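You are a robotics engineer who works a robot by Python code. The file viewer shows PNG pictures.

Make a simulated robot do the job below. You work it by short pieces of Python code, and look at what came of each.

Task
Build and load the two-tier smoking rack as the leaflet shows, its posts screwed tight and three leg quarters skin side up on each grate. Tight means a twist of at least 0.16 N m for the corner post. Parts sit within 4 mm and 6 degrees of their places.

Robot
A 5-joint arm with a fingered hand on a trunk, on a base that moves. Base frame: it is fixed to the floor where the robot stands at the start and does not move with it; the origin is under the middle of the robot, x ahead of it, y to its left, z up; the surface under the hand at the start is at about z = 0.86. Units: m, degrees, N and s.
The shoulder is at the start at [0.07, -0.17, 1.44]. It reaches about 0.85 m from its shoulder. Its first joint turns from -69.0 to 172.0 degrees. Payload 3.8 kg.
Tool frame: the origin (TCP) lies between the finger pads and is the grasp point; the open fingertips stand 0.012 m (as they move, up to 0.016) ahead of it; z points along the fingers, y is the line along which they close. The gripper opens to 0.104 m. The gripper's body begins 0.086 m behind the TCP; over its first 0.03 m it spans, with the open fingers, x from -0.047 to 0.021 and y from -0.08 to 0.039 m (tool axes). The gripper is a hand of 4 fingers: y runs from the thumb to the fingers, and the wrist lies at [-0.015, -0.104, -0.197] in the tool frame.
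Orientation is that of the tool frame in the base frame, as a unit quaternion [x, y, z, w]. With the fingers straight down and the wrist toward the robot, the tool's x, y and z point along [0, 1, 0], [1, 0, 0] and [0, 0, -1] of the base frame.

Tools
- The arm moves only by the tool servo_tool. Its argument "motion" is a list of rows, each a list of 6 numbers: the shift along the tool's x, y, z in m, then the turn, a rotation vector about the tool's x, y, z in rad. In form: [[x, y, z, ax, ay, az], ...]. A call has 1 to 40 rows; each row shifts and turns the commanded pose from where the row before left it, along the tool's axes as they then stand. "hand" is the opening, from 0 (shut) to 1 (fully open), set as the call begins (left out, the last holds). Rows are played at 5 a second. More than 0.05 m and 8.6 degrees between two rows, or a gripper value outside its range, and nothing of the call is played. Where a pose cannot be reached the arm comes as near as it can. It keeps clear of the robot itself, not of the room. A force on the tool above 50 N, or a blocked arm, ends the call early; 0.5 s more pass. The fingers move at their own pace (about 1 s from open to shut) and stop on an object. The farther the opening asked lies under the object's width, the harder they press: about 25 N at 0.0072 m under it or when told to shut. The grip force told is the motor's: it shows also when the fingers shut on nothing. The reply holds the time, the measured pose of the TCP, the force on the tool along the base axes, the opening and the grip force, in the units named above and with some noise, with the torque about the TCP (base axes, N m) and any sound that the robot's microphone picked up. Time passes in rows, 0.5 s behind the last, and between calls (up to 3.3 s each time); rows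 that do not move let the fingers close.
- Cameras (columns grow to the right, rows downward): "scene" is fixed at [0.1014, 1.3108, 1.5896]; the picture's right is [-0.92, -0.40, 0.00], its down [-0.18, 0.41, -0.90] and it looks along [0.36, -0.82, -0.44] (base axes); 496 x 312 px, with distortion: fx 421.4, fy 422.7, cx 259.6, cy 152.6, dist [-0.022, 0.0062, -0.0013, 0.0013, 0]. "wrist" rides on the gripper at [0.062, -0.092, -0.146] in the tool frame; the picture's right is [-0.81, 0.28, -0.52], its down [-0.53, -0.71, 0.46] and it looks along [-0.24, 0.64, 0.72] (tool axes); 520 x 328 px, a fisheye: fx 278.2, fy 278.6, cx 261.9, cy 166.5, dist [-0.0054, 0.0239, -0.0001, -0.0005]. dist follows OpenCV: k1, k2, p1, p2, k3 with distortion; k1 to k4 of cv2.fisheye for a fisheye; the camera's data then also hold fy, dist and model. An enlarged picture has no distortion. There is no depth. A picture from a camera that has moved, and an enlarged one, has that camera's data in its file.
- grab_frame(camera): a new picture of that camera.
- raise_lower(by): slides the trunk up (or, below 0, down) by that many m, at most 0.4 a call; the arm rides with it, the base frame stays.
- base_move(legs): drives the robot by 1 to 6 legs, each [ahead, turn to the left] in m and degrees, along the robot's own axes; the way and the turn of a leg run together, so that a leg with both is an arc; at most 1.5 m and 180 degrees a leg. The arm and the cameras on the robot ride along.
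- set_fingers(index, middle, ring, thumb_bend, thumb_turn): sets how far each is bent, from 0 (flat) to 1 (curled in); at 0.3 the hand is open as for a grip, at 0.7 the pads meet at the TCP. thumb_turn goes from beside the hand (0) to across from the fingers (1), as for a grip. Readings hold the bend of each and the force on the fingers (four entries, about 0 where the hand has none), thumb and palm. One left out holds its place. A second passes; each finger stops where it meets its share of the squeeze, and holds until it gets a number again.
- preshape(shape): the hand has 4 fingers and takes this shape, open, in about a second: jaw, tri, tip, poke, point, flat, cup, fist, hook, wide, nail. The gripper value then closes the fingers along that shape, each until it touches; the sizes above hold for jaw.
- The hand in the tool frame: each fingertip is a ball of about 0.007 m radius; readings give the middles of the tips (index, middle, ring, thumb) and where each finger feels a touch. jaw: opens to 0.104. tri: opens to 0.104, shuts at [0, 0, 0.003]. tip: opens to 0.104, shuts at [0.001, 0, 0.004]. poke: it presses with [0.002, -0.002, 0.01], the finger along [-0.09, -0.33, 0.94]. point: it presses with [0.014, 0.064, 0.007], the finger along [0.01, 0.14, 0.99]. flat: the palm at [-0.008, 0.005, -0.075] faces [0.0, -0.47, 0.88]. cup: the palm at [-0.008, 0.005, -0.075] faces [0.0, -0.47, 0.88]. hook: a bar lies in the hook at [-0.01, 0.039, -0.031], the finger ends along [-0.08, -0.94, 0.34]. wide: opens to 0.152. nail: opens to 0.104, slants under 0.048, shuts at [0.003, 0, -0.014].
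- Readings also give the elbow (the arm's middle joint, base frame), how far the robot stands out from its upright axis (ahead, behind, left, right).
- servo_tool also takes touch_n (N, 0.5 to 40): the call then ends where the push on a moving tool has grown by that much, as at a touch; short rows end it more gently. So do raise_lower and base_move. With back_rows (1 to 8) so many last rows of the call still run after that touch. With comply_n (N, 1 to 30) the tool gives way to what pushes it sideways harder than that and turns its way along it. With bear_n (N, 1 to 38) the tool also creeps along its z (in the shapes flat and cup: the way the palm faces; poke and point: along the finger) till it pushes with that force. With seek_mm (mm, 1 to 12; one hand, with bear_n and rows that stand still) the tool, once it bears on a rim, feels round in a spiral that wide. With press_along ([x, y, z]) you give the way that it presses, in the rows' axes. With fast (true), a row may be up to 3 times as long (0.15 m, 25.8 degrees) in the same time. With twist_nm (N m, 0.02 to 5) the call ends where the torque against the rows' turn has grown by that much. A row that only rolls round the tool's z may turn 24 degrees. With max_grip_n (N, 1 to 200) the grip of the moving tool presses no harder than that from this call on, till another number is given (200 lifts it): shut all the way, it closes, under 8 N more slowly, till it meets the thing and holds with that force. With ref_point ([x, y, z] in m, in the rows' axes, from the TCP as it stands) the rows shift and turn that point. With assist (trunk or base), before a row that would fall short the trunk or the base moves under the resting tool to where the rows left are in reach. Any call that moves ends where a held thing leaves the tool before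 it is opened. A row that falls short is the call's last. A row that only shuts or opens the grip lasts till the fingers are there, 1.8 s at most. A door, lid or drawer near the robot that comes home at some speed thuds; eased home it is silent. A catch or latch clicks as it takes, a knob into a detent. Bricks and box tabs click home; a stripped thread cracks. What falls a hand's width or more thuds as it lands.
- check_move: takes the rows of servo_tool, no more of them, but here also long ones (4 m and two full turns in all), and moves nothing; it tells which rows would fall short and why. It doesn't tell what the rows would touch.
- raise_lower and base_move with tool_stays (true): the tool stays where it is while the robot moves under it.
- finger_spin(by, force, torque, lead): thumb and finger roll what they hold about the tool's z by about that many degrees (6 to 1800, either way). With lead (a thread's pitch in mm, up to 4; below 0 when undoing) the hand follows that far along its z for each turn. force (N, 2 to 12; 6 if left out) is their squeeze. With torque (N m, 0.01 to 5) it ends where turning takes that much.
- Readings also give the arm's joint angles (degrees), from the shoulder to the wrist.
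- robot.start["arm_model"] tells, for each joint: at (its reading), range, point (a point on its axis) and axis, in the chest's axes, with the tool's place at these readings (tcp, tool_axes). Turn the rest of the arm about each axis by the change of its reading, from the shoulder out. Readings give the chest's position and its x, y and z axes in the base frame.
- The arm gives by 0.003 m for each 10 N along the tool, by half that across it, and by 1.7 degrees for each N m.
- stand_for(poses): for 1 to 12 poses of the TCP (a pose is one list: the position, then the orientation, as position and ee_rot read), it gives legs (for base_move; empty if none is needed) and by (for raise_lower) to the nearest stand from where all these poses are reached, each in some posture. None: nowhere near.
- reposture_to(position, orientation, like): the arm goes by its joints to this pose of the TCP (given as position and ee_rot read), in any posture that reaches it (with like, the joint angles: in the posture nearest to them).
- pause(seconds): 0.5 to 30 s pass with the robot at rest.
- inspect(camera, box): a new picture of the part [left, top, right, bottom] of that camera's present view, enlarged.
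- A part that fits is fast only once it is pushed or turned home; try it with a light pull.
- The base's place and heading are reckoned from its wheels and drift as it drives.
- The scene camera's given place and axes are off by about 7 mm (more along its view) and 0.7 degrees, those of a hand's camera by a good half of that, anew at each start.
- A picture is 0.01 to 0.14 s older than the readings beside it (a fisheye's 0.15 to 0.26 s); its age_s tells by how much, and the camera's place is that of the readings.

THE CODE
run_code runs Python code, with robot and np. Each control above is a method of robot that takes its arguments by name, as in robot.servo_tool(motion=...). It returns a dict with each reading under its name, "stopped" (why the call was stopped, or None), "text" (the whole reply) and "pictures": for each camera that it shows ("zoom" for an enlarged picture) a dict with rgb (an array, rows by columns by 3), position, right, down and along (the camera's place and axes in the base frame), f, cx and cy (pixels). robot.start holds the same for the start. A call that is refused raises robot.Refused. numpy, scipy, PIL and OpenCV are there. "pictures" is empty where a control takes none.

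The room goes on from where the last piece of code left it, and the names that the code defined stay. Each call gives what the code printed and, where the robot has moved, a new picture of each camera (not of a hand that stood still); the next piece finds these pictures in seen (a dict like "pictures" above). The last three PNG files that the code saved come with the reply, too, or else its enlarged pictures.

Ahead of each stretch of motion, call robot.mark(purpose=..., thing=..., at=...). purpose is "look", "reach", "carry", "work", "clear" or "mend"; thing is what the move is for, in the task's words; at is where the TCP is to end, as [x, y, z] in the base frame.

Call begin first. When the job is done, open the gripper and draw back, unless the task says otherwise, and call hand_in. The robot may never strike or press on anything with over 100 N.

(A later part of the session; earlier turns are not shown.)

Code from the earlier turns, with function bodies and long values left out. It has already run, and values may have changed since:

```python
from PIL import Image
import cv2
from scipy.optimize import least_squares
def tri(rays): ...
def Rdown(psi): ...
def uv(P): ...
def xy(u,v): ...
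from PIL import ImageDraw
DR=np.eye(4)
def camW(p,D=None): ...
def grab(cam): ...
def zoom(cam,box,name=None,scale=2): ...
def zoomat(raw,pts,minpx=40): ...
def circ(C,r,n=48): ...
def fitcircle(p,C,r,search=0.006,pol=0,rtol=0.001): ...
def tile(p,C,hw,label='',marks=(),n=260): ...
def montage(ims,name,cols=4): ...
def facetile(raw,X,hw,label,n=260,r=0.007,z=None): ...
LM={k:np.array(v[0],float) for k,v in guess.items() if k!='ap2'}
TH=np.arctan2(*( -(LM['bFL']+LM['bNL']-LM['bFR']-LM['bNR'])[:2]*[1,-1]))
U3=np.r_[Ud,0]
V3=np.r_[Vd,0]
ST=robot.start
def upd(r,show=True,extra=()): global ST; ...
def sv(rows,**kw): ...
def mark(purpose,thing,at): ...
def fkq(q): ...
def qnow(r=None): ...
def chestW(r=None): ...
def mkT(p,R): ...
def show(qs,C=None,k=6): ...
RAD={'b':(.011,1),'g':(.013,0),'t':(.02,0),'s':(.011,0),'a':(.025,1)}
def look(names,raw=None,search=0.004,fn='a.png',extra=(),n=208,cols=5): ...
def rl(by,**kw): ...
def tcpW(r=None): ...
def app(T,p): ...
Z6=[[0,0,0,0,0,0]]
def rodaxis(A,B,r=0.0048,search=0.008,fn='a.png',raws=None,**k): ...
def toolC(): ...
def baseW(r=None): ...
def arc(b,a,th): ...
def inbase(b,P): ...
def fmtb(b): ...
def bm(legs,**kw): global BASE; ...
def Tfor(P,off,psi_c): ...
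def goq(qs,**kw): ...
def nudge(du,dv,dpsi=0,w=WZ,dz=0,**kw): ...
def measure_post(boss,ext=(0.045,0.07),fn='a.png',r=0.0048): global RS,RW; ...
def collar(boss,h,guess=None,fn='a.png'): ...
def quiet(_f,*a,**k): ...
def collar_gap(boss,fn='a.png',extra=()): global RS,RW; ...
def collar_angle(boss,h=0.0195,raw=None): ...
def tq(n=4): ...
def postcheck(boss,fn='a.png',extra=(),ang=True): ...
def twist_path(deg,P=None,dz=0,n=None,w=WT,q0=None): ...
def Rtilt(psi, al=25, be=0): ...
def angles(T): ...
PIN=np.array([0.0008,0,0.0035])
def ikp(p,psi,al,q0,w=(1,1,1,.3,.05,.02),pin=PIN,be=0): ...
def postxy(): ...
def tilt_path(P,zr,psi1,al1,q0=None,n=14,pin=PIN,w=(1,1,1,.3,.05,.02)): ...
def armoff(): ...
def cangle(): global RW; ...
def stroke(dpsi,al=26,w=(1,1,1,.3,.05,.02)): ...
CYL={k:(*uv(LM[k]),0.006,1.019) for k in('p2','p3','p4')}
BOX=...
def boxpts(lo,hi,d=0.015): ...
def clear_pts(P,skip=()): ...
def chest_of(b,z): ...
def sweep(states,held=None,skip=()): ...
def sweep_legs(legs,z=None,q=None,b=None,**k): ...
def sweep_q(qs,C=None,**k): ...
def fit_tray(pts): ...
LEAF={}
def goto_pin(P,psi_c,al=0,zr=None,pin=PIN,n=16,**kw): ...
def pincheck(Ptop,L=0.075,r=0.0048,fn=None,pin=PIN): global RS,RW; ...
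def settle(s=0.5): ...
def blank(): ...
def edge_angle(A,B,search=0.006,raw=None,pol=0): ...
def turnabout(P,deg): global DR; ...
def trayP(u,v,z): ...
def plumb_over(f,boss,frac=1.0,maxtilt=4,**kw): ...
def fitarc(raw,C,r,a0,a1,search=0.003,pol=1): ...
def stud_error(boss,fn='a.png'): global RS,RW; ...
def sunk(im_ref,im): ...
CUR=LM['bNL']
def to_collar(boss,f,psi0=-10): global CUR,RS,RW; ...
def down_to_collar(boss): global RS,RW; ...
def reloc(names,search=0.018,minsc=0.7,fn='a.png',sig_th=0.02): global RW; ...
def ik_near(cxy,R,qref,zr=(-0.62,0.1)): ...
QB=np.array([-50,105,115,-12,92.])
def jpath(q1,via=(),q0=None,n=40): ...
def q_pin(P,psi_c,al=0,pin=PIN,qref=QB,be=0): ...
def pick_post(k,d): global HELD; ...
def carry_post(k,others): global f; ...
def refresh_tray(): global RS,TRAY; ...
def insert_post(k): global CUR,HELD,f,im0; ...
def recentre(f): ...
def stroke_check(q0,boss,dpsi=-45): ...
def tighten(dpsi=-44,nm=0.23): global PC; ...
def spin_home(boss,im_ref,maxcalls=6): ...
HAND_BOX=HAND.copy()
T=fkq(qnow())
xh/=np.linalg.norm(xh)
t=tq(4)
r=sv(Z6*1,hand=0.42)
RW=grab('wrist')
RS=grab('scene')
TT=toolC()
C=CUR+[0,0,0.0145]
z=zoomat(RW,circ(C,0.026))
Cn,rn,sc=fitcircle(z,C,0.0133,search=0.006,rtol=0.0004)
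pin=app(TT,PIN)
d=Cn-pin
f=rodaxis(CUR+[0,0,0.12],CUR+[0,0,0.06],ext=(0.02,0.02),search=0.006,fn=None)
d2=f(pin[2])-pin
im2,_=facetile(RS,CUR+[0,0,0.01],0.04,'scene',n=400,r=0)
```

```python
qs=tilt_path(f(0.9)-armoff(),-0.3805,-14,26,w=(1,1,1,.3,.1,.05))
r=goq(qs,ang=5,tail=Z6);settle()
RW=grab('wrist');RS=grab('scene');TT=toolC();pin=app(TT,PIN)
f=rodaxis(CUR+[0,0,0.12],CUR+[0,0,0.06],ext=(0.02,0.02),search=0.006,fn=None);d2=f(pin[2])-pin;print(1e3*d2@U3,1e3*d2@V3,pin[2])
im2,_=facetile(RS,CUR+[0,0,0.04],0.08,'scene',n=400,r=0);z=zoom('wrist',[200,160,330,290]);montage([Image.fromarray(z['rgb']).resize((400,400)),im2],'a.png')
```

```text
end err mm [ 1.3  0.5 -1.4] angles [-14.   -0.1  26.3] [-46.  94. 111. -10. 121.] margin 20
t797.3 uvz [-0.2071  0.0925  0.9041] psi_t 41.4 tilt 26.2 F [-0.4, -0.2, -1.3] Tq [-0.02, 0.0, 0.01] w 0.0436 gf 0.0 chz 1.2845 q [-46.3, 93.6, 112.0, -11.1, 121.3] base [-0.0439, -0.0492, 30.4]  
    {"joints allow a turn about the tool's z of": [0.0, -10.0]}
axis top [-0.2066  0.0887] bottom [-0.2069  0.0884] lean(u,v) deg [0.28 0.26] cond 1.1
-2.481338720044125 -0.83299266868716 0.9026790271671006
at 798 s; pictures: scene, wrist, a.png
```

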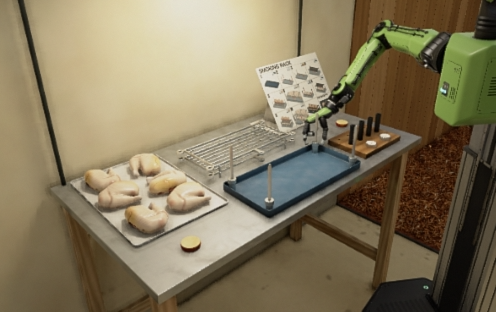

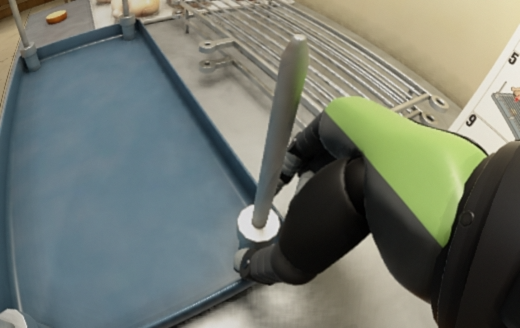

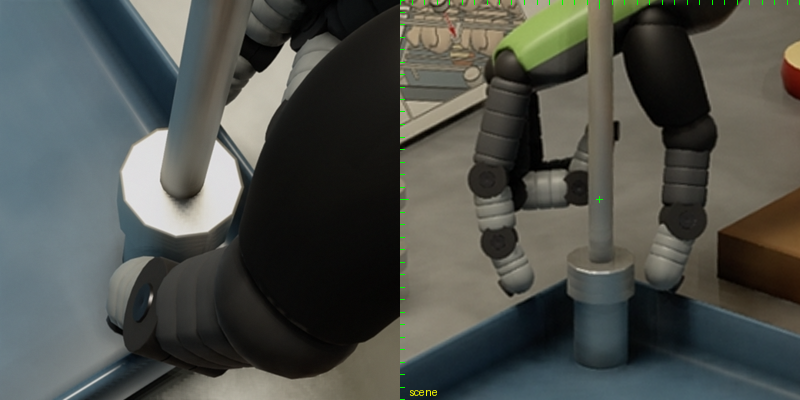

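```python
mark('work','corner post',CUR+[0,0,0.009])
r=sv(Z6*2,hand=0,max_grip_n=22);a0=cangle();PC=app(fkq(qnow()),PIN)
r=goq(stroke(-20,al=29),ang=1.8,twist_nm=0.22);t=tq(4);print('  torque',r['wrist_torque'][2],t,'collar',a0,cangle());blank()
```

```text
t799.9 uvz [-0.2071  0.0925  0.9039] psi_t 41.4 tilt 26.3 F [-0.7, 0.8, 0.0] Tq [-0.01, -0.02, 0.04] w 0.0196 gf 21.7 chz 1.2844 q [-46.3, 93.5, 112.1, -11.1, 121.3] base [-0.0439, -0.0492, 30.5]  
    {'mean force': [0.29, 0.07, -0.03], 'touch': [[0.0, 0.0087, 0.004], None, None, [0.0004, -0.0187, 0.0035]], "joints allow a turn about the tool's z of": [0.0, -10.0]}
  end err mm [-0.2 -0.1  0.1] angles [-34.5   0.2  31.4]
t803.0 uvz [-0.208   0.0905  0.9048] psi_t 26.4 tilt 29.8 F [1.5, 1.1, 1.7] Tq [0.0, 0.0, 0.16] w 0.017 gf 22.1 chz 1.2853 q [-44.4, 86.9, 117.5, -24.6, 127.9] base [-0.0439, -0.0492, 30.4] STOP: stopped in row 12: the torque grew by the amount asked; the commanded pose is now the measured one
    {'touch': [[0.0011, 0.0105, 0.0043], None, None, [-0.0026, -0.0182, 0.0014]], "joints allow a turn about the tool's z of": [0.0, 0.0], 'stopped in row 12': 'the torque grew by the amount asked; the commanded pose is now the measured one'}
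  torque 0.16 [ 0.5825  0.14    0.8225 -0.0025 -0.0275  0.2575] collar (7, np.float64(1.16)) (8, np.float64(1.11))
at 805 s; pictures: scene, wrist, z.png
```

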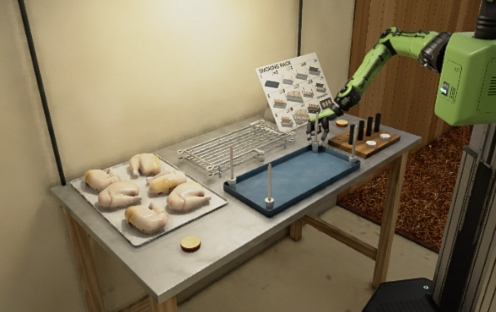

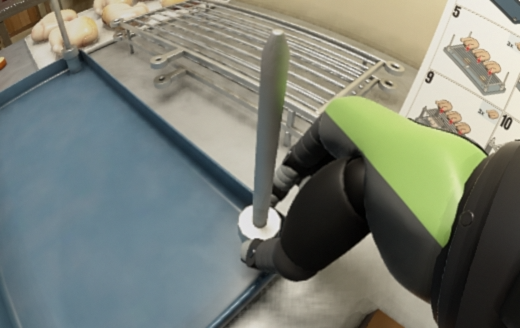

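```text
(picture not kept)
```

```python
mark('clear','corner post',LM['bFR']+[0,0,0.2])
r=sv(Z6*1,hand=0.45)
r=rl(1.485-ST['chest position'][2])
def gridimg(img,box,scale,name,step=20):
    im=Image.fromarray(img).crop(box).resize(((box[2]-box[0])*scale,(box[3]-box[1])*scale),Image.LANCZOS);d=ImageDraw.Draw(im)
    for x in range((box[0]//step+1)*step,box[2],step): X=(x-box[0]+.5)*scale;d.line([X,0,X,8],fill=(0,160,0));d.text((X+2,8),str(x),fill=(0,120,0))
    for y in range((box[1]//step+1)*step,box[3],step): Y=(y-box[1]+.5)*scale;d.line([0,Y,8,Y],fill=(0,160,0));d.text((10,Y-4),str(y),fill=(0,120,0))
    im.save(name)
gridimg(LEAF['4b']['rgb'],(100,195,450,450),4,'a.png')
gridimg(LEAF['3b']['rgb'],(60,180,470,450),3,'b.png')
```

```text
t806.5 uvz [-0.2083  0.0906  0.9048] psi_t 26.0 tilt 29.7 F [-0.5, 0.2, -0.3] Tq [-0.02, 0.01, -0.01] w 0.0478 gf 0.1 chz 1.2853 q [-44.3, 86.6, 117.6, -25.0, 127.9] base [-0.0439, -0.0492, 30.4]  
    {'mean force': [-0.05, -0.44, 0.05], "joints allow a turn about the tool's z of": [0.0, 0.0]}
t809.1 uvz [-0.2089  0.0914  1.1044] psi_t 26.0 tilt 29.7 F [0.0, -0.4, -0.3] Tq [-0.03, -0.03, -0.02] w 0.0479 gf 0.1 chz 1.4842 q [-44.3, 86.6, 117.6, -25.0, 127.8] base [-0.0439, -0.0492, 30.4]
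at 809 s; pictures: scene, wrist, a.png, b.png
```

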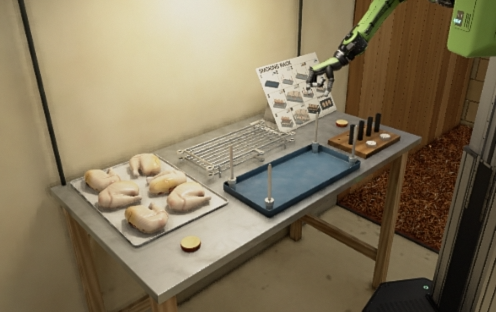

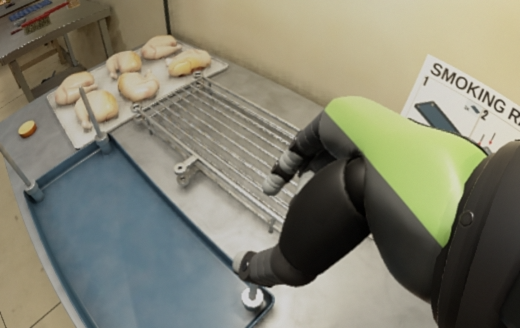

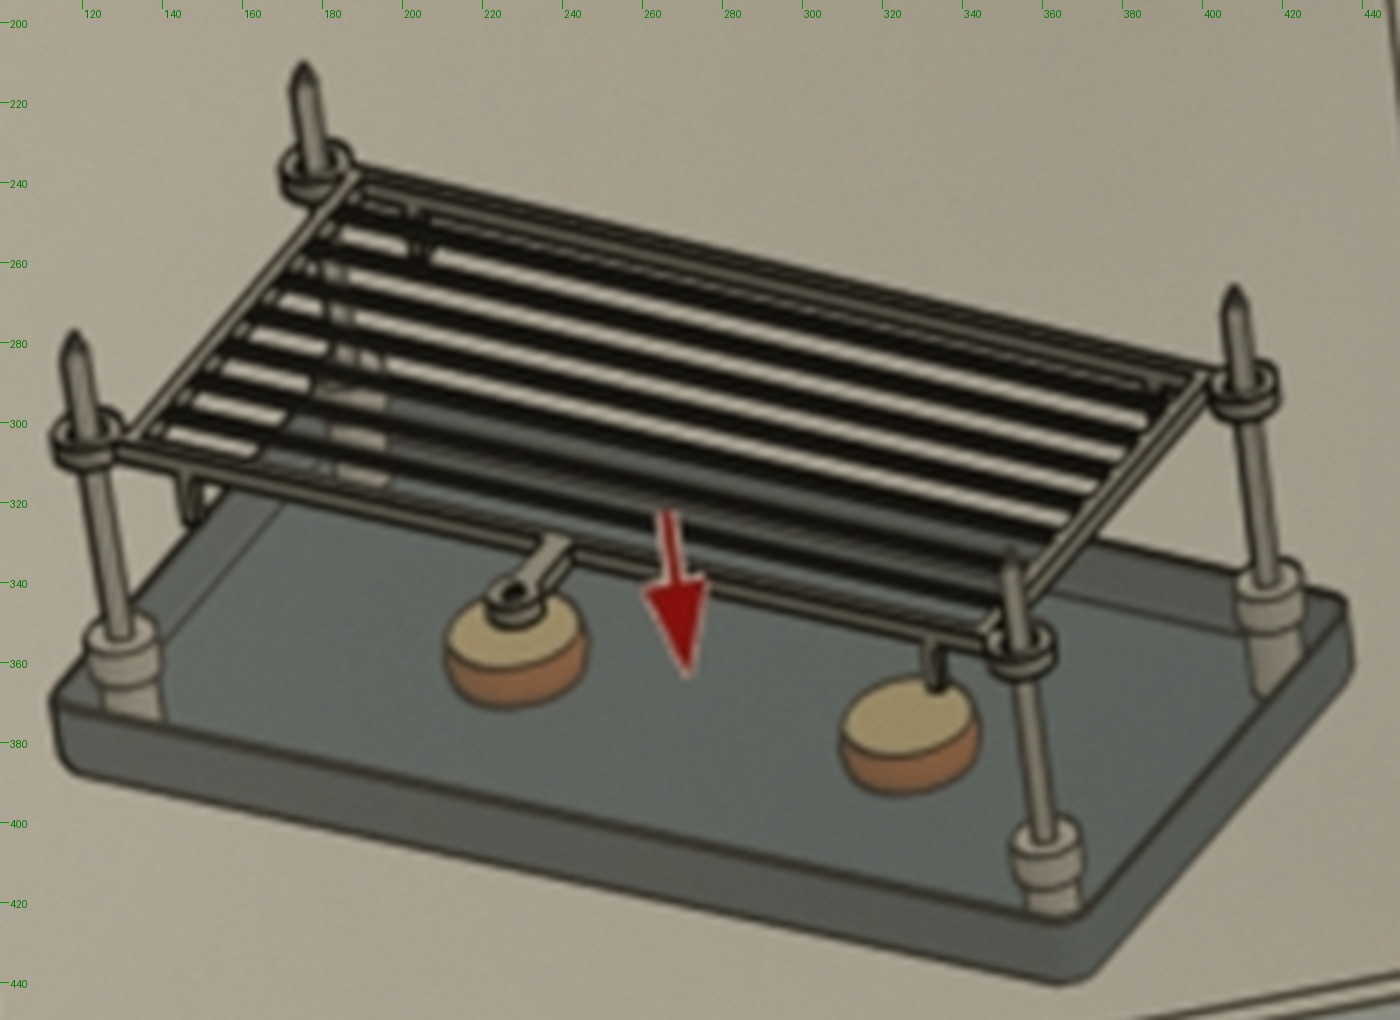

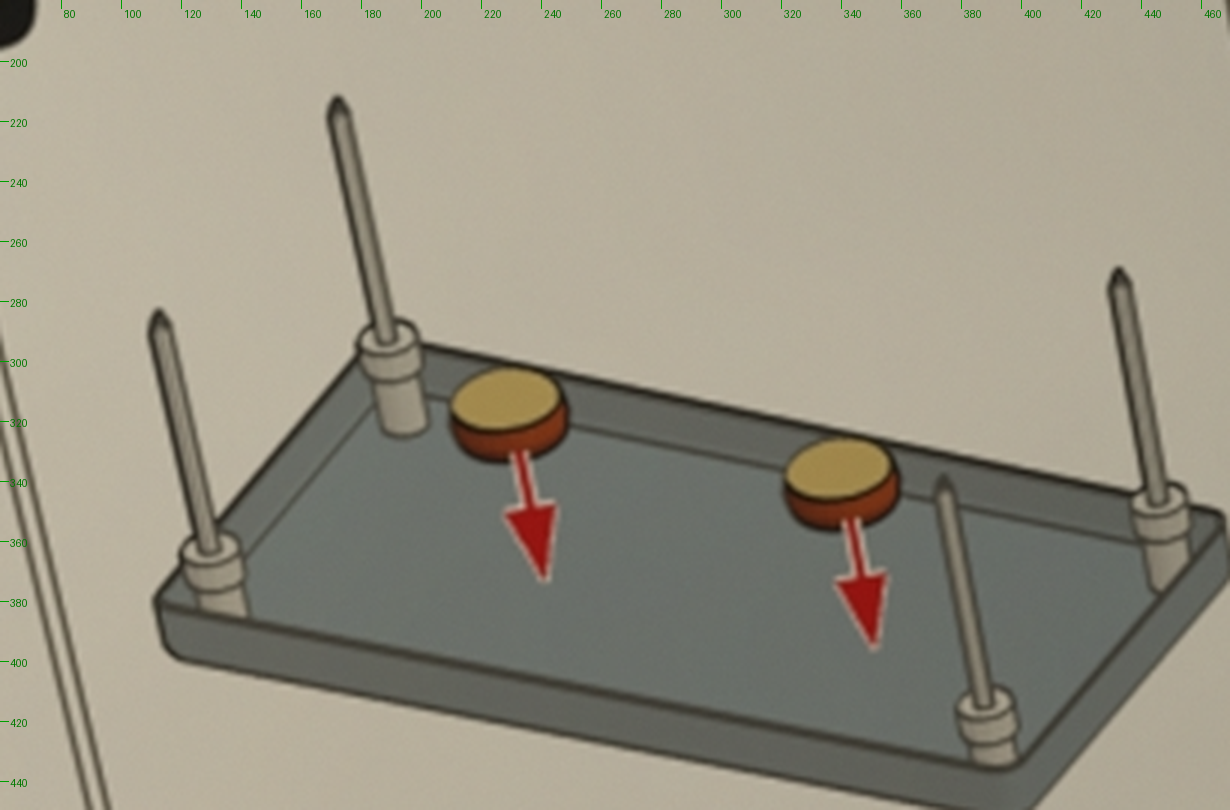

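```python
def dlt(X,x):
    A=[]
    for P,(a,b) in zip(X,x):
        P=np.r_[np.array(P)*10,1];a/=1000;b/=1000;A.append(np.r_[P,0*P,-a*P]);A.append(np.r_[0*P,P,-b*P])
    M=np.linalg.svd(np.array(A))[2][-1].reshape(3,4)
    pr=lambda P:(lambda h:h[:2]/h[2]*1000)(M@np.r_[np.array(P)*10,1])
    print('res',np.round([np.linalg.norm(pr(P)-np.array(p)) for P,p in zip(X,x)],1));return pr
cn={'NL':(.21,-.088),'FL':(.21,.088),'FR':(-.21,.088),'NR':(-.21,-.088)}
zt,zc=0.1204,0.0
pr=dlt([(*cn[k],zt) for k in cn]+[(*cn[k],zc) for k in('NL','FR','NR')],[(75,333),(303,64),(1234,287),(1011,552),(119,633),(1267,578),(1044,834)])
for z in (-0.024,-0.028,-0.032):
    print(z,[least_squares(lambda w:pr((w[0],w[1],z))-np.array(p),[0,0]).x for p in((514,630),(908,716))])
pr3=dlt([(*cn[k],zt) for k in cn]+[(*cn[k],zc) for k in cn],[(159,312),(337,98),(1119,270),(943,478),(209,548),(385,336),(1158,499),(985,703)])
for pts_ in (((545,582),(875,651)),((506,399),(839,468))):
    print([least_squares(lambda w:pr3((w[0],0,w[1]))-np.array(p),[0,0]).x for p in pts_])
img=np.array(Image.fromarray(np.rot90(LEAF['12c']['rgb'])).resize((780,780),Image.LANCZOS))
src=np.float32([(178,454),(619,274),(656,444),(225,609)]);S_=2.4
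dst=np.float32([(600-210*S_,330-88*S_),(600+210*S_,330-88*S_),(600+210*S_,330+88*S_),(600-210*S_,330+88*S_)])
TOPV=cv2.warpPerspective(img,cv2.getPerspectiveTransform(src,dst),(1200,720),flags=cv2.INTER_CUBIC)
im=Image.fromarray(TOPV);d=ImageDraw.Draw(im)
for u in range(-200,201,20): d.line([600-u*S_,40,600-u*S_,52],fill=(0,255,0));d.text((600-u*S_-8,28),str(u),fill=(0,255,0))
for v in range(-120,101,20): d.line([20,330-v*S_,32,330-v*S_],fill=(0,255,0));d.text((0,330-v*S_-12),str(v),fill=(0,255,0))
im.save('a.png')
```

```text
res [1.7 0.9 1.5 2.2 0.8 0.8 1.4]
-0.024 [array([ 0.0846, -0.0064]), array([-0.0946, -0.0053])]
-0.028 [array([ 0.0883, -0.0011]), array([-0.091 , -0.0001])]
-0.032 [array([0.0919, 0.0042]), array([-0.0873,  0.0052])]
res [0.6 0.3 0.4 0.8 0.3 0.3 0.2 0.5]
[array([ 0.0883, -0.0484]), array([-0.0913, -0.0497])]
[array([0.0898, 0.0465]), array([-0.0902,  0.0469])]
at 809 s; pictures: a.png
```

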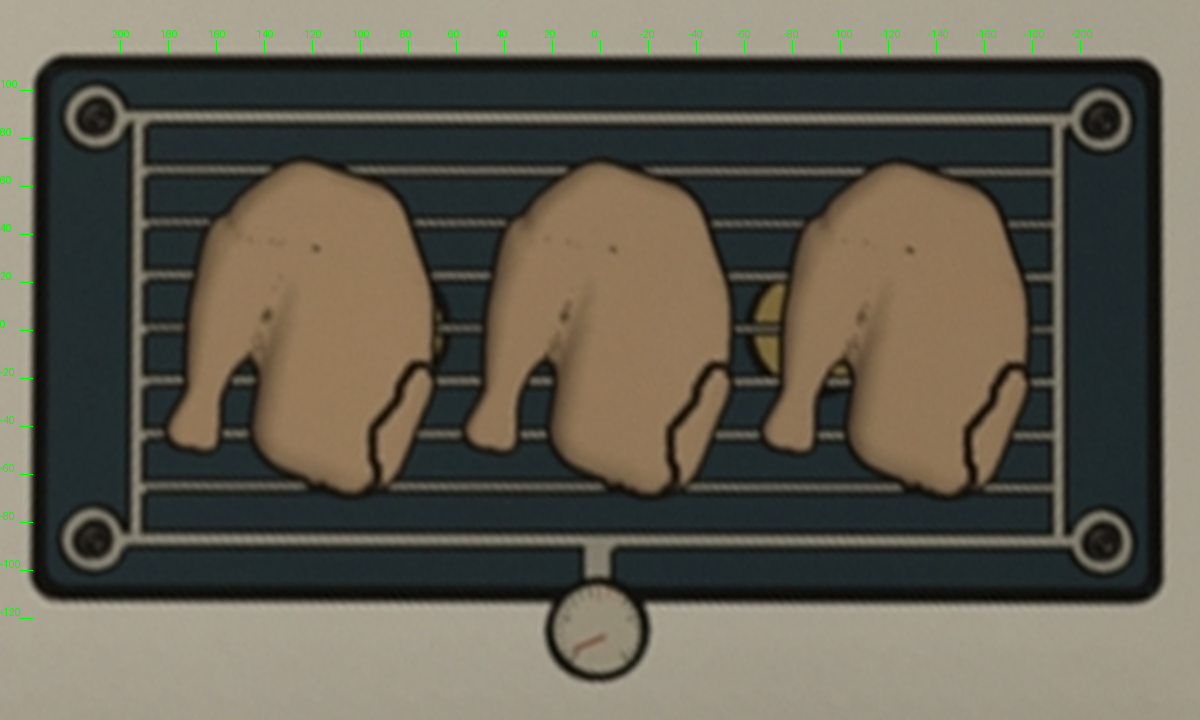

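```python
HAND=HAND_BOX;BOX['leaflet']=(-0.65,-0.225,0.285,0.45,1.16)
b0=baseW();print(fmtb(b0))
def headfor(P,az,b): 
    p=inbase(b,P);return np.degrees(np.arctan2(p[1],p[0]))-az
th=headfor(LM['ap2'],-40,b0);b=sweep_legs([[0,th]]);cxy=inbase(b,LM['ap2']);print(cxy)
for psi in (20,30,40):
    q=ik_near(cxy,Rdown(psi),QB);z=fkq(q)[2,3];print(psi,q.round(),round(z,3));sweep([(chest_of(b,0.877-z),q)],skip=('table',))
PA=trayP(-0.09,0,0.88);th2=headfor(PA,-42,b);b2=arc(b,0,th2);cxy2=inbase(b2,PA);print(fmtb(b2),cxy2)
for psi in (-15,0,20,40):
    q=ik_near(cxy2,Rdown(psi),QB);z=fkq(q)[2,3];print(psi,q.round(),round(z,3));sweep([(chest_of(b2,0.882-z),q)],skip=('table','tray'))
```

```text
uv [-0.3525 -0.4395] head_t 55.9
  legs [[0.0, -30.242]] -> uv [-0.3525 -0.4395] head_t 25.7 base/column clear [0.0717 0.2119]
  clearance [('hand', 'PFR', 0.052), ('hand', 'leaflet', 0.081), ('hand', 'sp4', 0.108), ('hand', 'sp3', 0.109)]
[ 0.4989 -0.4187]
20 [-48. 119.  95.   8. 104.] -0.318
  clearance [('hand', 'leaflet', 0.008), ('hand', 'board', 0.021), ('hand', 'sp4', 0.046), ('arm', 'leaflet', 0.056)]
30 [-47. 120.  91.  19.  96.] -0.301
  clearance [('hand', 'leaflet', 0.013), ('hand', 'board', 0.027), ('arm', 'leaflet', 0.05), ('hand', 'sp4', 0.058)]
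40 [-45. 121.  87.  30.  90.] -0.281
  clearance [('hand', 'leaflet', 0.02), ('hand', 'board', 0.036), ('arm', 'leaflet', 0.045), ('hand', 'sp4', 0.071)]
uv [-0.3525 -0.4395] head_t 73.1 [ 0.3817 -0.3437]
-15 [-58. 116. 130. -50. 128.] -0.382
  clearance [('arm', 'PNR', 0.015), ('hand', 'PNR', 0.039), ('arm', 'PFR', 0.069), ('hand', 'tab', 0.081)]
0 [-53. 105. 126. -36. 105.] -0.387
  clearance [('hand', 'PNR', 0.021), ('arm', 'PNR', 0.031), ('arm', 'PFR', 0.052), ('hand', 'PFR', 0.069)]
20 [-52. 102. 119. -16.  86.] -0.398
  clearance [('hand', 'PNR', 0.003), ('arm', 'PFR', 0.027), ('arm', 'PNR', 0.059), ('hand', 'PFR', 0.06)]
40 [-53. 106. 111.   2.  74.] -0.396
  clearance [('arm', 'PFR', 0.01), ('hand', 'PNR', 0.037), ('hand', 'PFR', 0.071), ('arm', 'PNR', 0.086)]
at 809 s; pictures: none, as the robot has not moved
```

```python
mark('reach','apple half',LM['ap2']+[0,0,0.001])
r=upd(robot.preshape(shape='tri'),show=False)
r=bm([[0,th]]);settle()
o=reloc(['sp1','sp2','sp3','gNR','ap2'],search=0.015,fn='b.png')
TRI=np.array([0,0,0.003])
qs=jpath(q_pin(LM['ap2'],35,pin=TRI));show(qs,k=3);c=sweep_q(qs)
if c>0.02:
    r=goq(qs,hand=0.76,ang=7.5,dq=10,tail=Z6);settle()
    o=reloc(['sp1','sp2','sp3','sp4','th1','th2'],search=0.008);print(uv(app(toolC(),TRI))-uv(LM['ap2']),ST['fingertips'])
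```

```text
t812.1 uvz [-0.4913  0.0933  1.1046] psi_t -3.9 tilt 29.8 F [0.0, -0.1, 0.0] Tq [-0.02, 0.0, 0.01] w 0.1029 gf 0.1 chz 1.4844 q [-44.2, 86.6, 117.6, -25.0, 127.9] base [-0.0469, -0.0478, 0.7]  
uv [-0.351 -0.439] head_t 26.0
  using ['sp1', 'gNR']
reloc shift mm [-0.3 -2.3] deg -0.24 res mm [ 0.1  0.  -0.1 -0. ]
  uvz [-0.4932  0.0921  1.1046] psi_t -4 tilt 30 [-44.  87. 118. -25. 128.]
  uvz [-0.5103  0.1417  1.1311] psi_t 27 tilt 15 [-45. 103. 104.  -1. 111.]
  uvz [-0.5132  0.1916  1.1903] psi_t 61 tilt 0 [-46. 120.  89.  24.  93.]
  clearance [('hand', 'leaflet', 0.022), ('hand', 'sp4', 0.108), ('arm', 'leaflet', 0.113), ('hand', 'sp3', 0.12)]
t815.2 uvz [-0.5142  0.1928  1.1906] psi_t 60.9 tilt 0.2 F [0.1, -0.4, 0.0] Tq [0.0, 0.03, 0.02] w 0.0784 gf 0.1 chz 1.4822 q [-45.9, 119.9, 89.3, 24.4, 92.8] base [-0.0469, -0.0478, 0.7]  
    {"joints allow a turn about the tool's z of": [0.0, 0.0]}
  using ['sp1', 'sp2', 'sp3', 'sp4', 'th1']
reloc shift mm [ 0.8 -0.2] deg -0.00 res mm [-0.1  0.2 -0.2  0.3 -0.2  0.2 -0.1  0.1  0.5 -0.7]
[-0.0002  0.0008] [[0.0081, 0.0464, 0.0039], [-0.0091, 0.0476, 0.0047], [-0.0249, -0.0072, -0.054], [-0.0003, -0.0469, 0.0036]]
at 816 s; pictures: scene, wrist, b.png, a.png
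```

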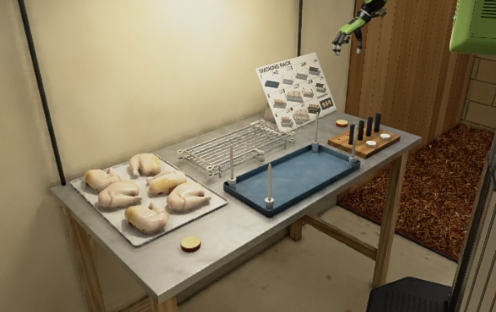

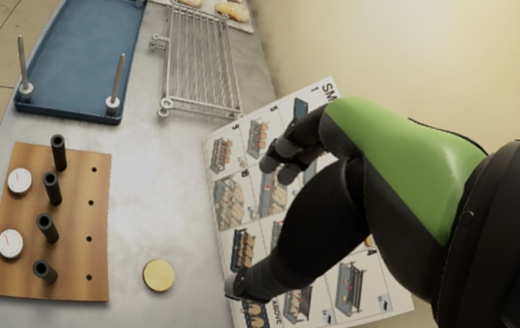

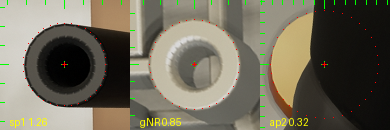

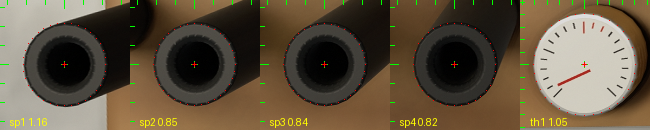

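```python
RS=grab('scene');im,_=facetile(RS,LM['ap2']-[0,0,0.008],0.035,'ap2',n=350,r=0)
o=look(['ap2'],fn=None)
r=rl(0.90-tcpW()[2,3]);r=rl(0.8765-tcpW()[2,3],touch_n=4);settle()
RW=grab('wrist');RS=grab('scene');TT=toolC();print(TT[2,3],ST.get('touch'))
im2,_=facetile(RS,LM['ap2'],0.07,'ap2',n=350,r=0);z=zoom('wrist',[190,130,340,310]);montage([im,im2,Image.fromarray(z['rgb']).resize((350,350))],'a.png')
```

```text
ap2 d(u,v) mm [0.8 0.2] r 25.7 sc 0.81
t819.5 uvz [-0.5131  0.1918  0.9011] psi_t 60.8 tilt 0.2 F [1.2, -1.2, 0.0] Tq [0.0, 0.02, 0.0] w 0.0784 gf 0.1 chz 1.1942 q [-46.0, 119.9, 89.4, 24.1, 92.8] base [-0.0469, -0.0478, 0.7]  
t821.6 uvz [-0.5144  0.192   0.8751] psi_t 60.8 tilt 0.2 F [0.3, -0.2, -0.4] Tq [-0.01, -0.02, -0.02] w 0.0784 gf 0.1 chz 1.1699 q [-46.1, 119.8, 89.5, 23.9, 92.8] base [-0.0469, -0.0478, 0.7]  
0.8765946537281533 None
at 822 s; pictures: scene, wrist, a.png
```

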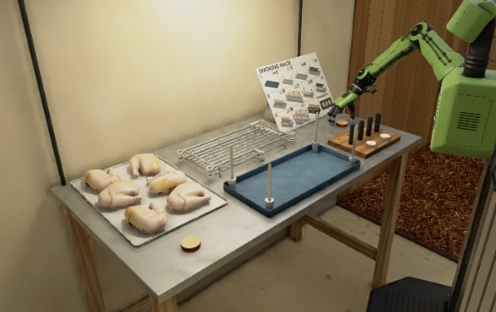

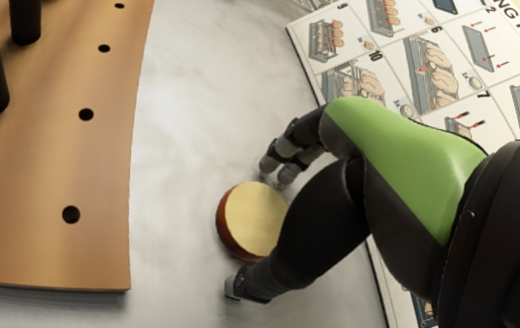

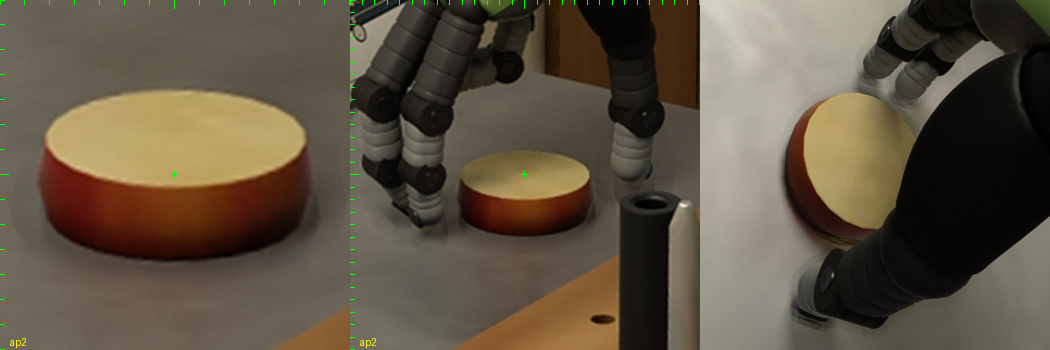

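```python
r=sv(Z6*3,hand=0.4,max_grip_n=8);print(r['finger forces'],r['fingertips'])
if r['finger forces'][4]>3:
    mark('carry','apple half',trayP(-0.09,0,0.881))
    r=rl(1.455-ST['chest position'][2]);settle();print(ST['finger forces'],ST['mean force'])
    RS=grab('scene');im2,_=facetile(RS,tcpW()[:3,3],0.05,'ap2',n=350,r=0);z=zoom('wrist',[190,130,340,310]);montage([im2,Image.fromarray(z['rgb']).resize((350,350))],'a.png')
```

```text
t823.6 uvz [-0.5147  0.192   0.875 ] psi_t 60.8 tilt 0.2 F [-0.7, -0.6, 0.6] Tq [-0.02, -0.02, -0.01] w 0.0479 gf 8.0 chz 1.1699 q [-46.1, 119.8, 89.5, 23.9, 92.7] base [-0.0469, -0.0478, 0.7]  
    {'mean force': [0.09, -0.06, -0.11], 'touch': [[0.0073, 0.0249, 0.0038], [-0.0073, 0.0246, 0.0044], None, [-0.0001, -0.0284, 0.003]], "joints allow a turn about the tool's z of": [0.0, 0.0]}
[4.1, 3.9, 0.0, 0.1, 7.8, 0.1] [[0.0085, 0.0297, 0.0036], [-0.0096, 0.0307, 0.0038], [-0.025, -0.0066, -0.0607], [-0.0006, -0.0343, 0.0033]]
t827.1 uvz [-0.5144  0.1926  1.1593] psi_t 60.8 tilt 0.2 F [0.6, -0.9, -1.5] Tq [-0.03, -0.01, 0.0] w 0.0477 gf 7.5 chz 1.4555 q [-46.1, 119.7, 89.5, 23.9, 92.6] base [-0.0469, -0.0478, 0.7]  
    {'touch': [[0.0074, 0.0251, 0.0037], [-0.0069, 0.0255, 0.0041], None, [0.0, -0.0274, 0.0027]]}
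[4.0, 3.6, 0.0, 0.0, 7.6, 0.1] [-0.22, -0.03, -0.58]
at 828 s; pictures: scene, wrist, a.png
```

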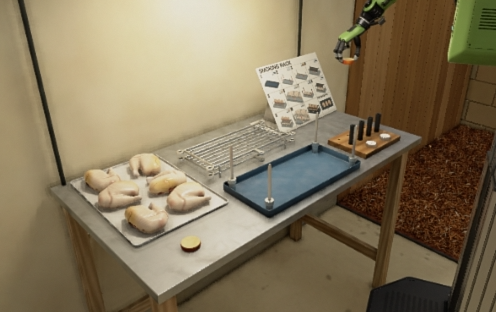

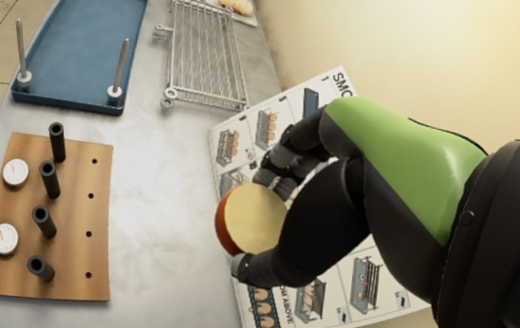

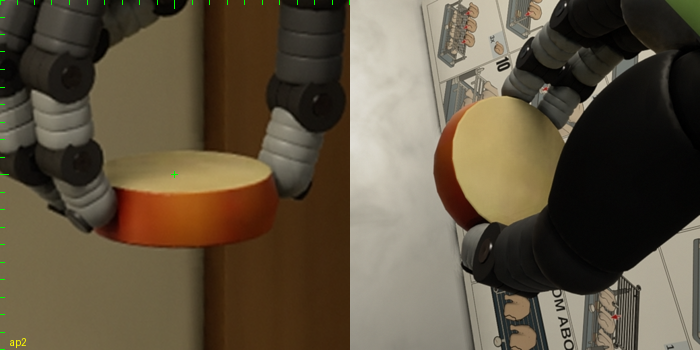

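```python
def set_tray_lms():
    for k in cn: LM['c'+k]=trayP(*cn[k],0.9092)
set_tray_lms();RAD['c']=(0.0133,0)
def apple_in_tool():
    global RW
    RW=grab('wrist');TT=toolC();C=app(TT,[0,-0.002,-0.0003]);z=zoomat(RW,circ(C,0.036));Cn,rn,sc=fitcircle(z,C,0.0256,search=0.006,pol=1,rtol=0.0003)
    p=app(np.linalg.inv(TT),Cn);print('  apple in tool',p,round(rn,4),round(sc,2));return p,tile(z,C,0.033,'apple',[(Cn,rn)],n=200)
AP,im=apple_in_tool();im.save('b.png')
PA=trayP(-0.09,0,0.88);th2=headfor(PA,-42,baseW());sweep_legs([[0,th2]],held=np.zeros((0,3)))
r=bm([[0,th2*1.01]]);settle()
o=reloc(['cNL','cFL','cNR','cFR','tab','gNL','gNR'],search=0.015,minsc=0.55)
```

```text
apple in tool [ 0.0008  0.0005 -0.0003] 0.0258 0.58
  legs [[0.0, 47.25]] -> uv [-0.3513 -0.4386] head_t 73.0 base/column clear [0.0669 0.1876]
  clearance [('hand', 'leaflet', 0.006), ('arm', 'leaflet', 0.081), ('hand', 'PFR', 0.134), ('hand', 'PFL', 0.174)]
t830.6 uvz [-0.0053  0.1133  1.1609] psi_t 107.3 tilt 0.0 F [0.2, -0.4, 0.0] Tq [-0.02, 0.02, 0.02] w 0.0473 gf 7.7 chz 1.455 q [-46.0, 119.8, 89.4, 24.2, 92.8] base [-0.0458, -0.0464, 47.3]  
    {'touch': [[0.0068, 0.0248, 0.0034], [-0.0078, 0.0248, 0.0046], None, [0.0006, -0.0278, 0.0028]]}
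uv [-0.3508 -0.4384] head_t 72.2
  using ['cNL', 'cFL', 'tab']
reloc shift mm [-1.1  8.2] deg 0.60 res mm [ 0.4 -0.4 -0.3 -0.4 -0.1  0.8]
at 831 s; pictures: scene, wrist, b.png, a.png
```

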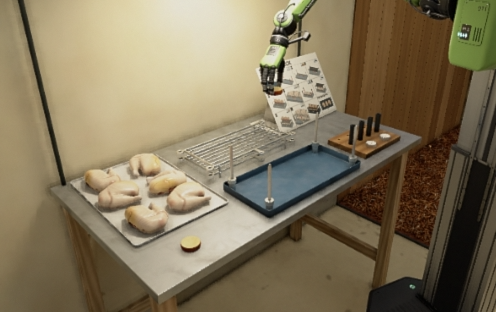

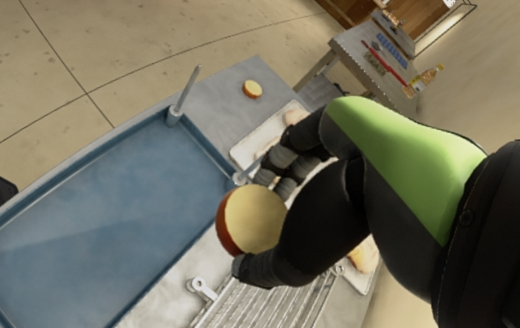

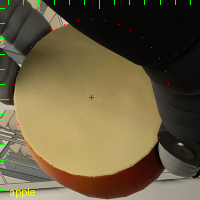

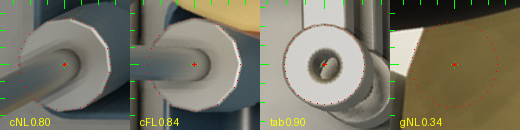

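```python
qs=goto_pin(PA,-6,pin=AP,n=30);show(qs,k=3);c=sweep_q(qs)
if c>0.015:
    r=goq(qs,tail=Z6);settle()
    o=reloc(['cNL','cFL','cNR','cFR','tab','gNL','gNR'],search=0.005,minsc=0.55)
    d=PA-app(toolC(),AP);print('to go',1e3*d@U3,1e3*d@V3)
    C=chestW();C[2,3]-=toolC()[2,3]-0.88;sweep([(C,qnow())],skip=('table','tray'))
```

```text
uvz [0.0023 0.1102 1.1615] psi_t 108 tilt 0 [-46. 120.  89.  24.  93.]
  uvz [-0.0411  0.0573  1.0859] psi_t 88 tilt 0 [-50. 112. 109.  -9. 100.]
  uvz [-0.0876  0.0007  1.0725] psi_t 67 tilt 0 [-54. 108. 129. -42. 113.]
  clearance [('hand', 'PFR', 0.071), ('hand', 'PNR', 0.078), ('arm', 'PFR', 0.14), ('arm', 'PNR', 0.142)]
t833.3 uvz [-0.0865  0.0035  1.0715] psi_t 66.8 tilt 0.5 F [-0.1, 0.1, -0.6] Tq [0.0, -0.01, 0.03] w 0.0472 gf 8.1 chz 1.4544 q [-53.8, 107.0, 128.6, -42.2, 111.8] base [-0.0458, -0.0464, 47.3]  
    {'touch': [[0.0069, 0.0253, 0.0039], [-0.0071, 0.0249, 0.0041], None, [0.0, -0.0281, 0.0031]], "joints allow a turn about the tool's z of": [10.0, 0.0]}
  using ['cNL', 'cFL', 'gNL']
reloc shift mm [-1.7 -0.8] deg 0.06 res mm [-0.   0.1 -0.1 -0.1  0.2  0.1]
to go 1.024283186232212 -1.5887481111685917
  clearance [('hand', 'PNR', 0.023), ('arm', 'PNR', 0.023), ('arm', 'PFR', 0.057), ('hand', 'PFR', 0.074)]
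at 834 s; pictures: scene, wrist, a.png
```

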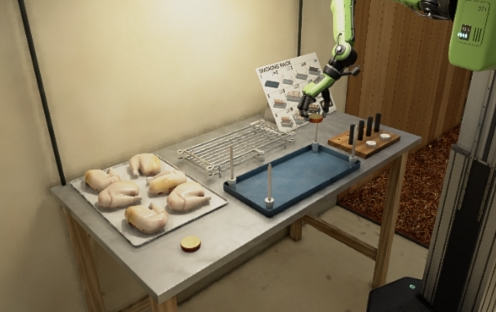

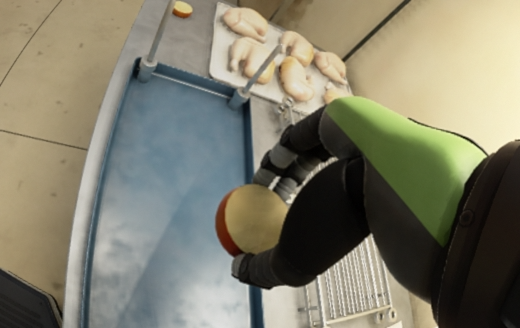

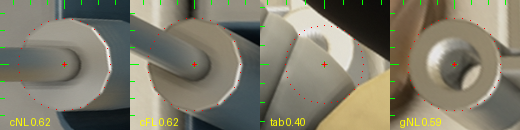

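```python
def apple_world(guess):
    global RS,RW
    RS=grab('scene');RW=grab('wrist');out=[];ims=[]
    for raw in (RW,RS):
        z=zoomat(raw,circ(guess,0.038));Cn,rn,sc=fitcircle(z,guess,0.0256,search=0.007,pol=1,rtol=0.0003);o_=camW(raw)[:3,3];out.append((o_,(Cn-o_)/np.linalg.norm(Cn-o_)));ims.append(tile(z,guess,0.034,raw['cam'],[(Cn,rn)],n=200))
        print('  ',raw['cam'],np.round(1e3*(uv(Cn)-uv(PA)),1),round(sc,2))
    X,res=tri(out);montage(ims,'b.png');print('  apple - place mm',np.round(1e3*(uv(X)-uv(PA)),1),'z %.4f'%X[2],res);return X
r=rl(0.893-tcpW()[2,3]);settle()
o=reloc(['cNL','cFL','cNR','cFR','tab','gNL','gNR'],search=0.005,minsc=0.55)
X=apple_world(app(toolC(),AP))
```

```text
t836.4 uvz [-0.0873  0.0019  0.8956] psi_t 67.0 tilt 0.4 F [-0.2, -0.6, -0.4] Tq [-0.03, 0.03, -0.01] w 0.0472 gf 7.9 chz 1.2763 q [-54.0, 107.6, 128.4, -42.0, 112.4] base [-0.0458, -0.0464, 47.3]  
    {'touch': [[0.0069, 0.0249, 0.0042], [-0.0072, 0.0251, 0.0043], None, [-0.0004, -0.0282, 0.0026]]}
  using ['gNL']
reloc shift mm [-4.  -2.2] deg 0.00 res mm [0. 0.]
   wrist [-5.4 -1.6] 0.59
   scene [-2.1  0.7] 0.4
  apple - place mm [-4.   1.1] z 0.8936 [0.0013, 0.0013]
at 837 s; pictures: scene, wrist, a.png, b.png
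```

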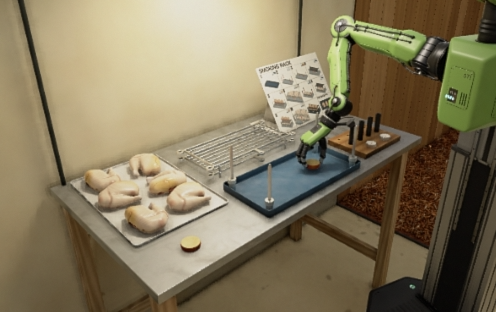

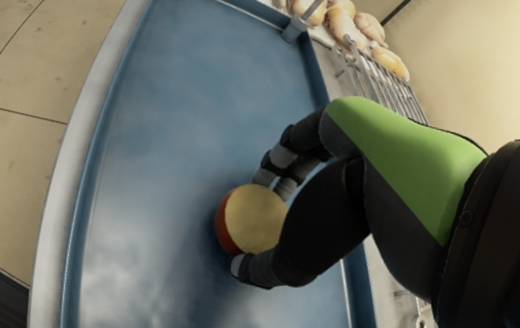

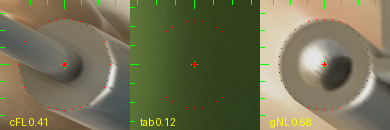

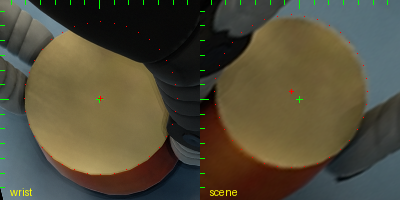

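```python
DR=mkT([0.004,0.0022,0],np.eye(3))@DR
r=rl(-0.022,touch_n=2.0)
mark('clear','apple half',PA+[0,0,0.2])
r=sv(Z6*2,hand=0.72)
r=rl(1.47-ST['chest position'][2]);settle()
o=reloc(['cNL','cFL','cNR','cFR','tab','gNL','gNR'],search=0.005,minsc=0.55)
X=apple_world(np.r_[PA[:2],0.880])
```

```text
t838.7 uvz [-0.0886  0.0028  0.8787] psi_t 67.0 tilt 0.4 F [0.5, -0.4, 0.1] Tq [-0.01, -0.01, 0.0] w 0.0473 gf 8.5 chz 1.2618 q [-53.9, 107.2, 128.4, -42.0, 112.0] base [-0.0458, -0.0464, 47.3] STOP: the force on the tool changed by as much as was asked; the commanded pose is now the measured one
    {'touch': [[0.0072, 0.0247, 0.0033], [-0.0063, 0.0248, 0.0043], None, [-0.0001, -0.0286, 0.0023]]}
t840.2 uvz [-0.0887  0.0028  0.8787] psi_t 67.0 tilt 0.3 F [0.4, 0.5, -0.5] Tq [0.0, 0.01, 0.01] w 0.0759 gf 0.1 chz 1.2619 q [-53.9, 107.2, 128.4, -42.0, 111.9] base [-0.0458, -0.0464, 47.3]  
    {'mean force': [-0.17, 0.03, 0.14], "joints allow a turn about the tool's z of": [10.0, 0.0]}
t843.1 uvz [-0.0881  0.0045  1.0872] psi_t 67.0 tilt 0.3 F [-0.9, -0.1, -0.7] Tq [0.0, -0.03, 0.04] w 0.076 gf 0.1 chz 1.4697 q [-54.0, 107.4, 128.3, -41.9, 112.2] base [-0.0458, -0.0464, 47.3]  
  using ['cNL', 'cFL', 'tab', 'gNL']
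reloc shift mm [-1.1 -0.2] deg 0.05 res mm [-0.3  0.2 -0.2 -0.1  0.  -0.   0.4 -0.1]
   wrist [-1.4  1. ] 1.13
   scene [-2.6  1.9] 1.0
  apple - place mm [-1.5  0.9] z 0.8808 [0.0001, 0.0001]
at 844 s; pictures: scene, wrist, a.png, b.png
```

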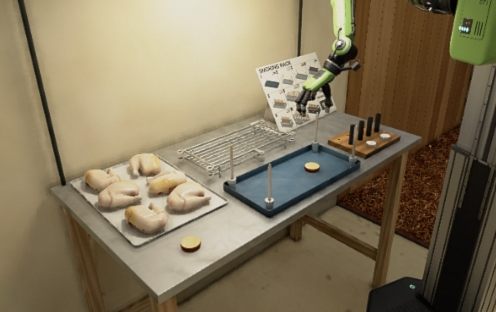

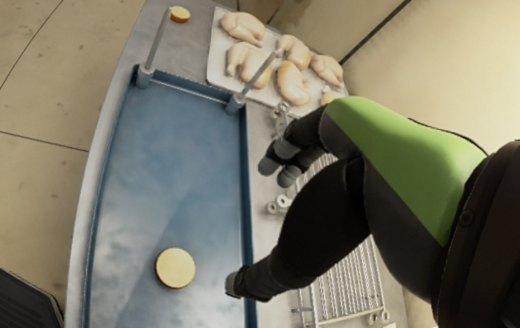

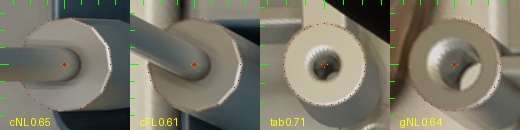

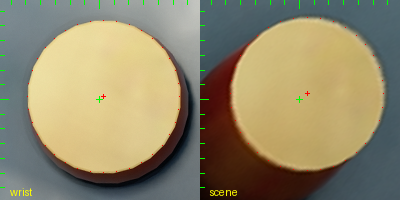

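```python
LM['apR']=X.copy();CYL['apR']=(*uv(X),0.028,0.881)
def base_uv(u,v,h): return np.r_[xy(u,v),TH+np.radians(h)]
def solve_two(bt,b=None):
    b=baseW() if b is None else b;d=inbase(b,bt[:2]);L=np.linalg.norm(d)*np.sign(d[0]);dth=np.degrees(bt[2]-b[2])
    s=least_squares(lambda x:arc(arc(b,x[0],x[1]),x[0],x[2])-bt,[L/2,dth/2,dth/2],x_scale=[.01,1,1]);x=s.x;return [[x[0],x[1]],[x[0],x[2]]]
legs=solve_two(base_uv(0.168,-0.425,84));b=sweep_legs(legs)
cxy=inbase(b,LM['ap1']);print(cxy)
for psi in (-5,10,25):
    q=ik_near(cxy,Rdown(psi),QB);z=fkq(q)[2,3];print(psi,q.round(),round(z,3));sweep([(chest_of(b,0.877-z),q)],skip=('table',))
PA=trayP(0.09,0,0.88);th2=headfor(PA,-42,b);b2=arc(b,0,th2);cxy2=inbase(b2,PA);print(fmtb(b2),cxy2)
for psi in (5,20):
    q=ik_near(cxy2,Rdown(psi),QB);z=fkq(q)[2,3];print(psi,q.round(),round(z,3));sweep([(chest_of(b2,0.882-z),q)],skip=('table','tray'))
```

```text
legs [[0.262, 25.659], [0.262, -14.574]] -> uv [ 0.168 -0.425] head_t 84.0 base/column clear [0.0664 0.1197]
  clearance [('hand', 'PNL', 0.045), ('hand', 'PFL', 0.081), ('hand', 'PNR', 0.084), ('hand', 'PFR', 0.087)]
[ 0.3473 -0.331 ]
-5 [-54.  98. 133. -46. 102.] -0.391
  clearance [('hand', 'meat', 0.009), ('arm', 'meat', 0.032), ('arm', 'PNL', 0.11), ('arm', 'PFL', 0.131)]
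10 [-53.  94. 126. -30.  86.] -0.409
  clearance [('hand', 'meat', 0.018), ('arm', 'meat', 0.026), ('arm', 'PNL', 0.118), ('arm', 'PFL', 0.123)]
25 [-54.  96. 121. -16.  76.] -0.417
  clearance [('hand', 'meat', 0.003), ('arm', 'meat', 0.021), ('hand', 'PNL', 0.125), ('arm', 'PFL', 0.125)]
uv [ 0.168 -0.425] head_t 31.9 [ 0.3204 -0.2885]
5 [-53.  93. 139. -46.  89.] -0.382
  clearance [('hand', 'PFL', 0.065), ('hand', 'apR', 0.079), ('hand', 'tab', 0.086), ('hand', 'grates', 0.088)]
20 [-54.  93. 133. -31.  76.] -0.402
  clearance [('hand', 'PFL', 0.068), ('hand', 'apR', 0.071), ('hand', 'grates', 0.093), ('hand', 'tab', 0.101)]
at 844 s; pictures: none, as the robot has not moved
```

```python
mark('reach','apple half',LM['ap1']+[0,0,0.001])
r=bm(legs);settle()
o=reloc(['ap1','cNL','cFL','gNL'],search=0.03,minsc=0.55)
```

```text
t847.1 uvz [ 0.5071 -0.0371  1.0878] psi_t 77.6 tilt 0.5 F [0.2, -0.5, 0.0] Tq [0.01, -0.02, 0.01] w 0.076 gf 0.0 chz 1.4702 q [-53.8, 107.0, 128.4, -42.1, 111.7] base [0.1982, 0.4152, 57.7]  
uv [ 0.1693 -0.4227] head_t 83.3
  using ['ap1']
reloc shift mm [-0.1 12.5] deg 0.00 res mm [0. 0.]
at 848 s; pictures: scene, wrist, a.png
```

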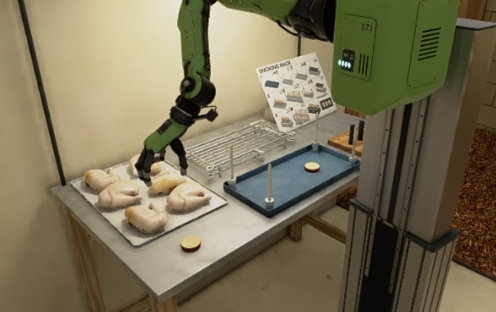

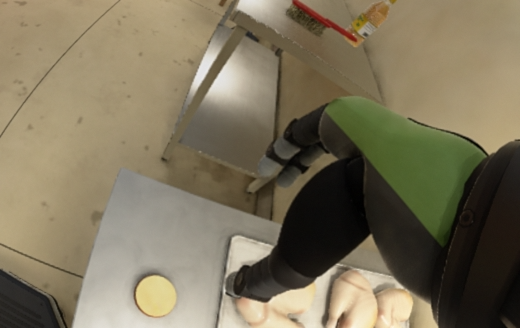

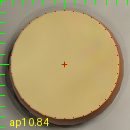

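```python
qs=goto_pin(LM['ap1'],3,pin=TRI,n=16);show(qs,k=2)
r=goq(qs,tail=Z6);settle()
o=reloc(['ap1'],search=0.006,minsc=0.55,fn=None);d=LM['ap1']-app(toolC(),TRI);print('to go',1e3*d@U3,1e3*d@V3)
if np.hypot(*d[:2])>0.003: nudge(d@U3,d@V3,step=0.003)
r=rl(0.897-tcpW()[2,3]);r=rl(0.876-tcpW()[2,3],touch_n=4);settle()
RW=grab('wrist');RS=grab('scene');TT=toolC();print(TT[2,3],ST.get('touch'))
im2,_=facetile(RS,LM['ap1'],0.07,'ap1',n=350,r=0);z=zoom('wrist',[190,130,340,310]);montage([im2,Image.fromarray(z['rgb']).resize((350,350))],'a.png')
```

```text
uvz [ 0.5199 -0.0426  1.0874] psi_t 77 tilt 0 [-54. 107. 128. -42. 112.]
  uvz [ 0.478  -0.0602  1.0607] psi_t 86 tilt 0 [-53.  91. 129. -38.  89.]
t849.8 uvz [ 0.4796 -0.0593  1.0607] psi_t 86.2 tilt 0.4 F [-1.0, 0.1, 0.6] Tq [-0.01, -0.01, -0.04] w 0.076 gf 0.0 chz 1.4693 q [-52.7, 90.2, 129.5, -37.7, 87.9] base [0.1981, 0.4152, 57.8]  
    {"joints allow a turn about the tool's z of": [0.0, 0.0]}
  using ['ap1']
reloc shift mm [-0.  -1.4] deg 0.00 res mm [ 0. -0.]
to go 1.1757719730233527 -0.3071828209817722
t852.7 uvz [ 0.4779 -0.0592  0.8972] psi_t 86.3 tilt 0.2 F [-0.2, -0.7, -0.1] Tq [0.02, -0.01, -0.01] w 0.076 gf 0.0 chz 1.3061 q [-53.0, 91.0, 129.4, -37.6, 88.7] base [0.1981, 0.4152, 57.8]  
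t854.5 uvz [ 0.478  -0.0579  0.8751] psi_t 86.3 tilt 0.3 F [0.7, 0.4, -0.5] Tq [-0.05, -0.01, 0.01] w 0.076 gf 0.0 chz 1.2867 q [-52.9, 90.5, 129.3, -37.5, 88.3] base [0.1981, 0.4152, 57.8]  
0.8758870756209365 None
at 855 s; pictures: scene, wrist, a.png
```

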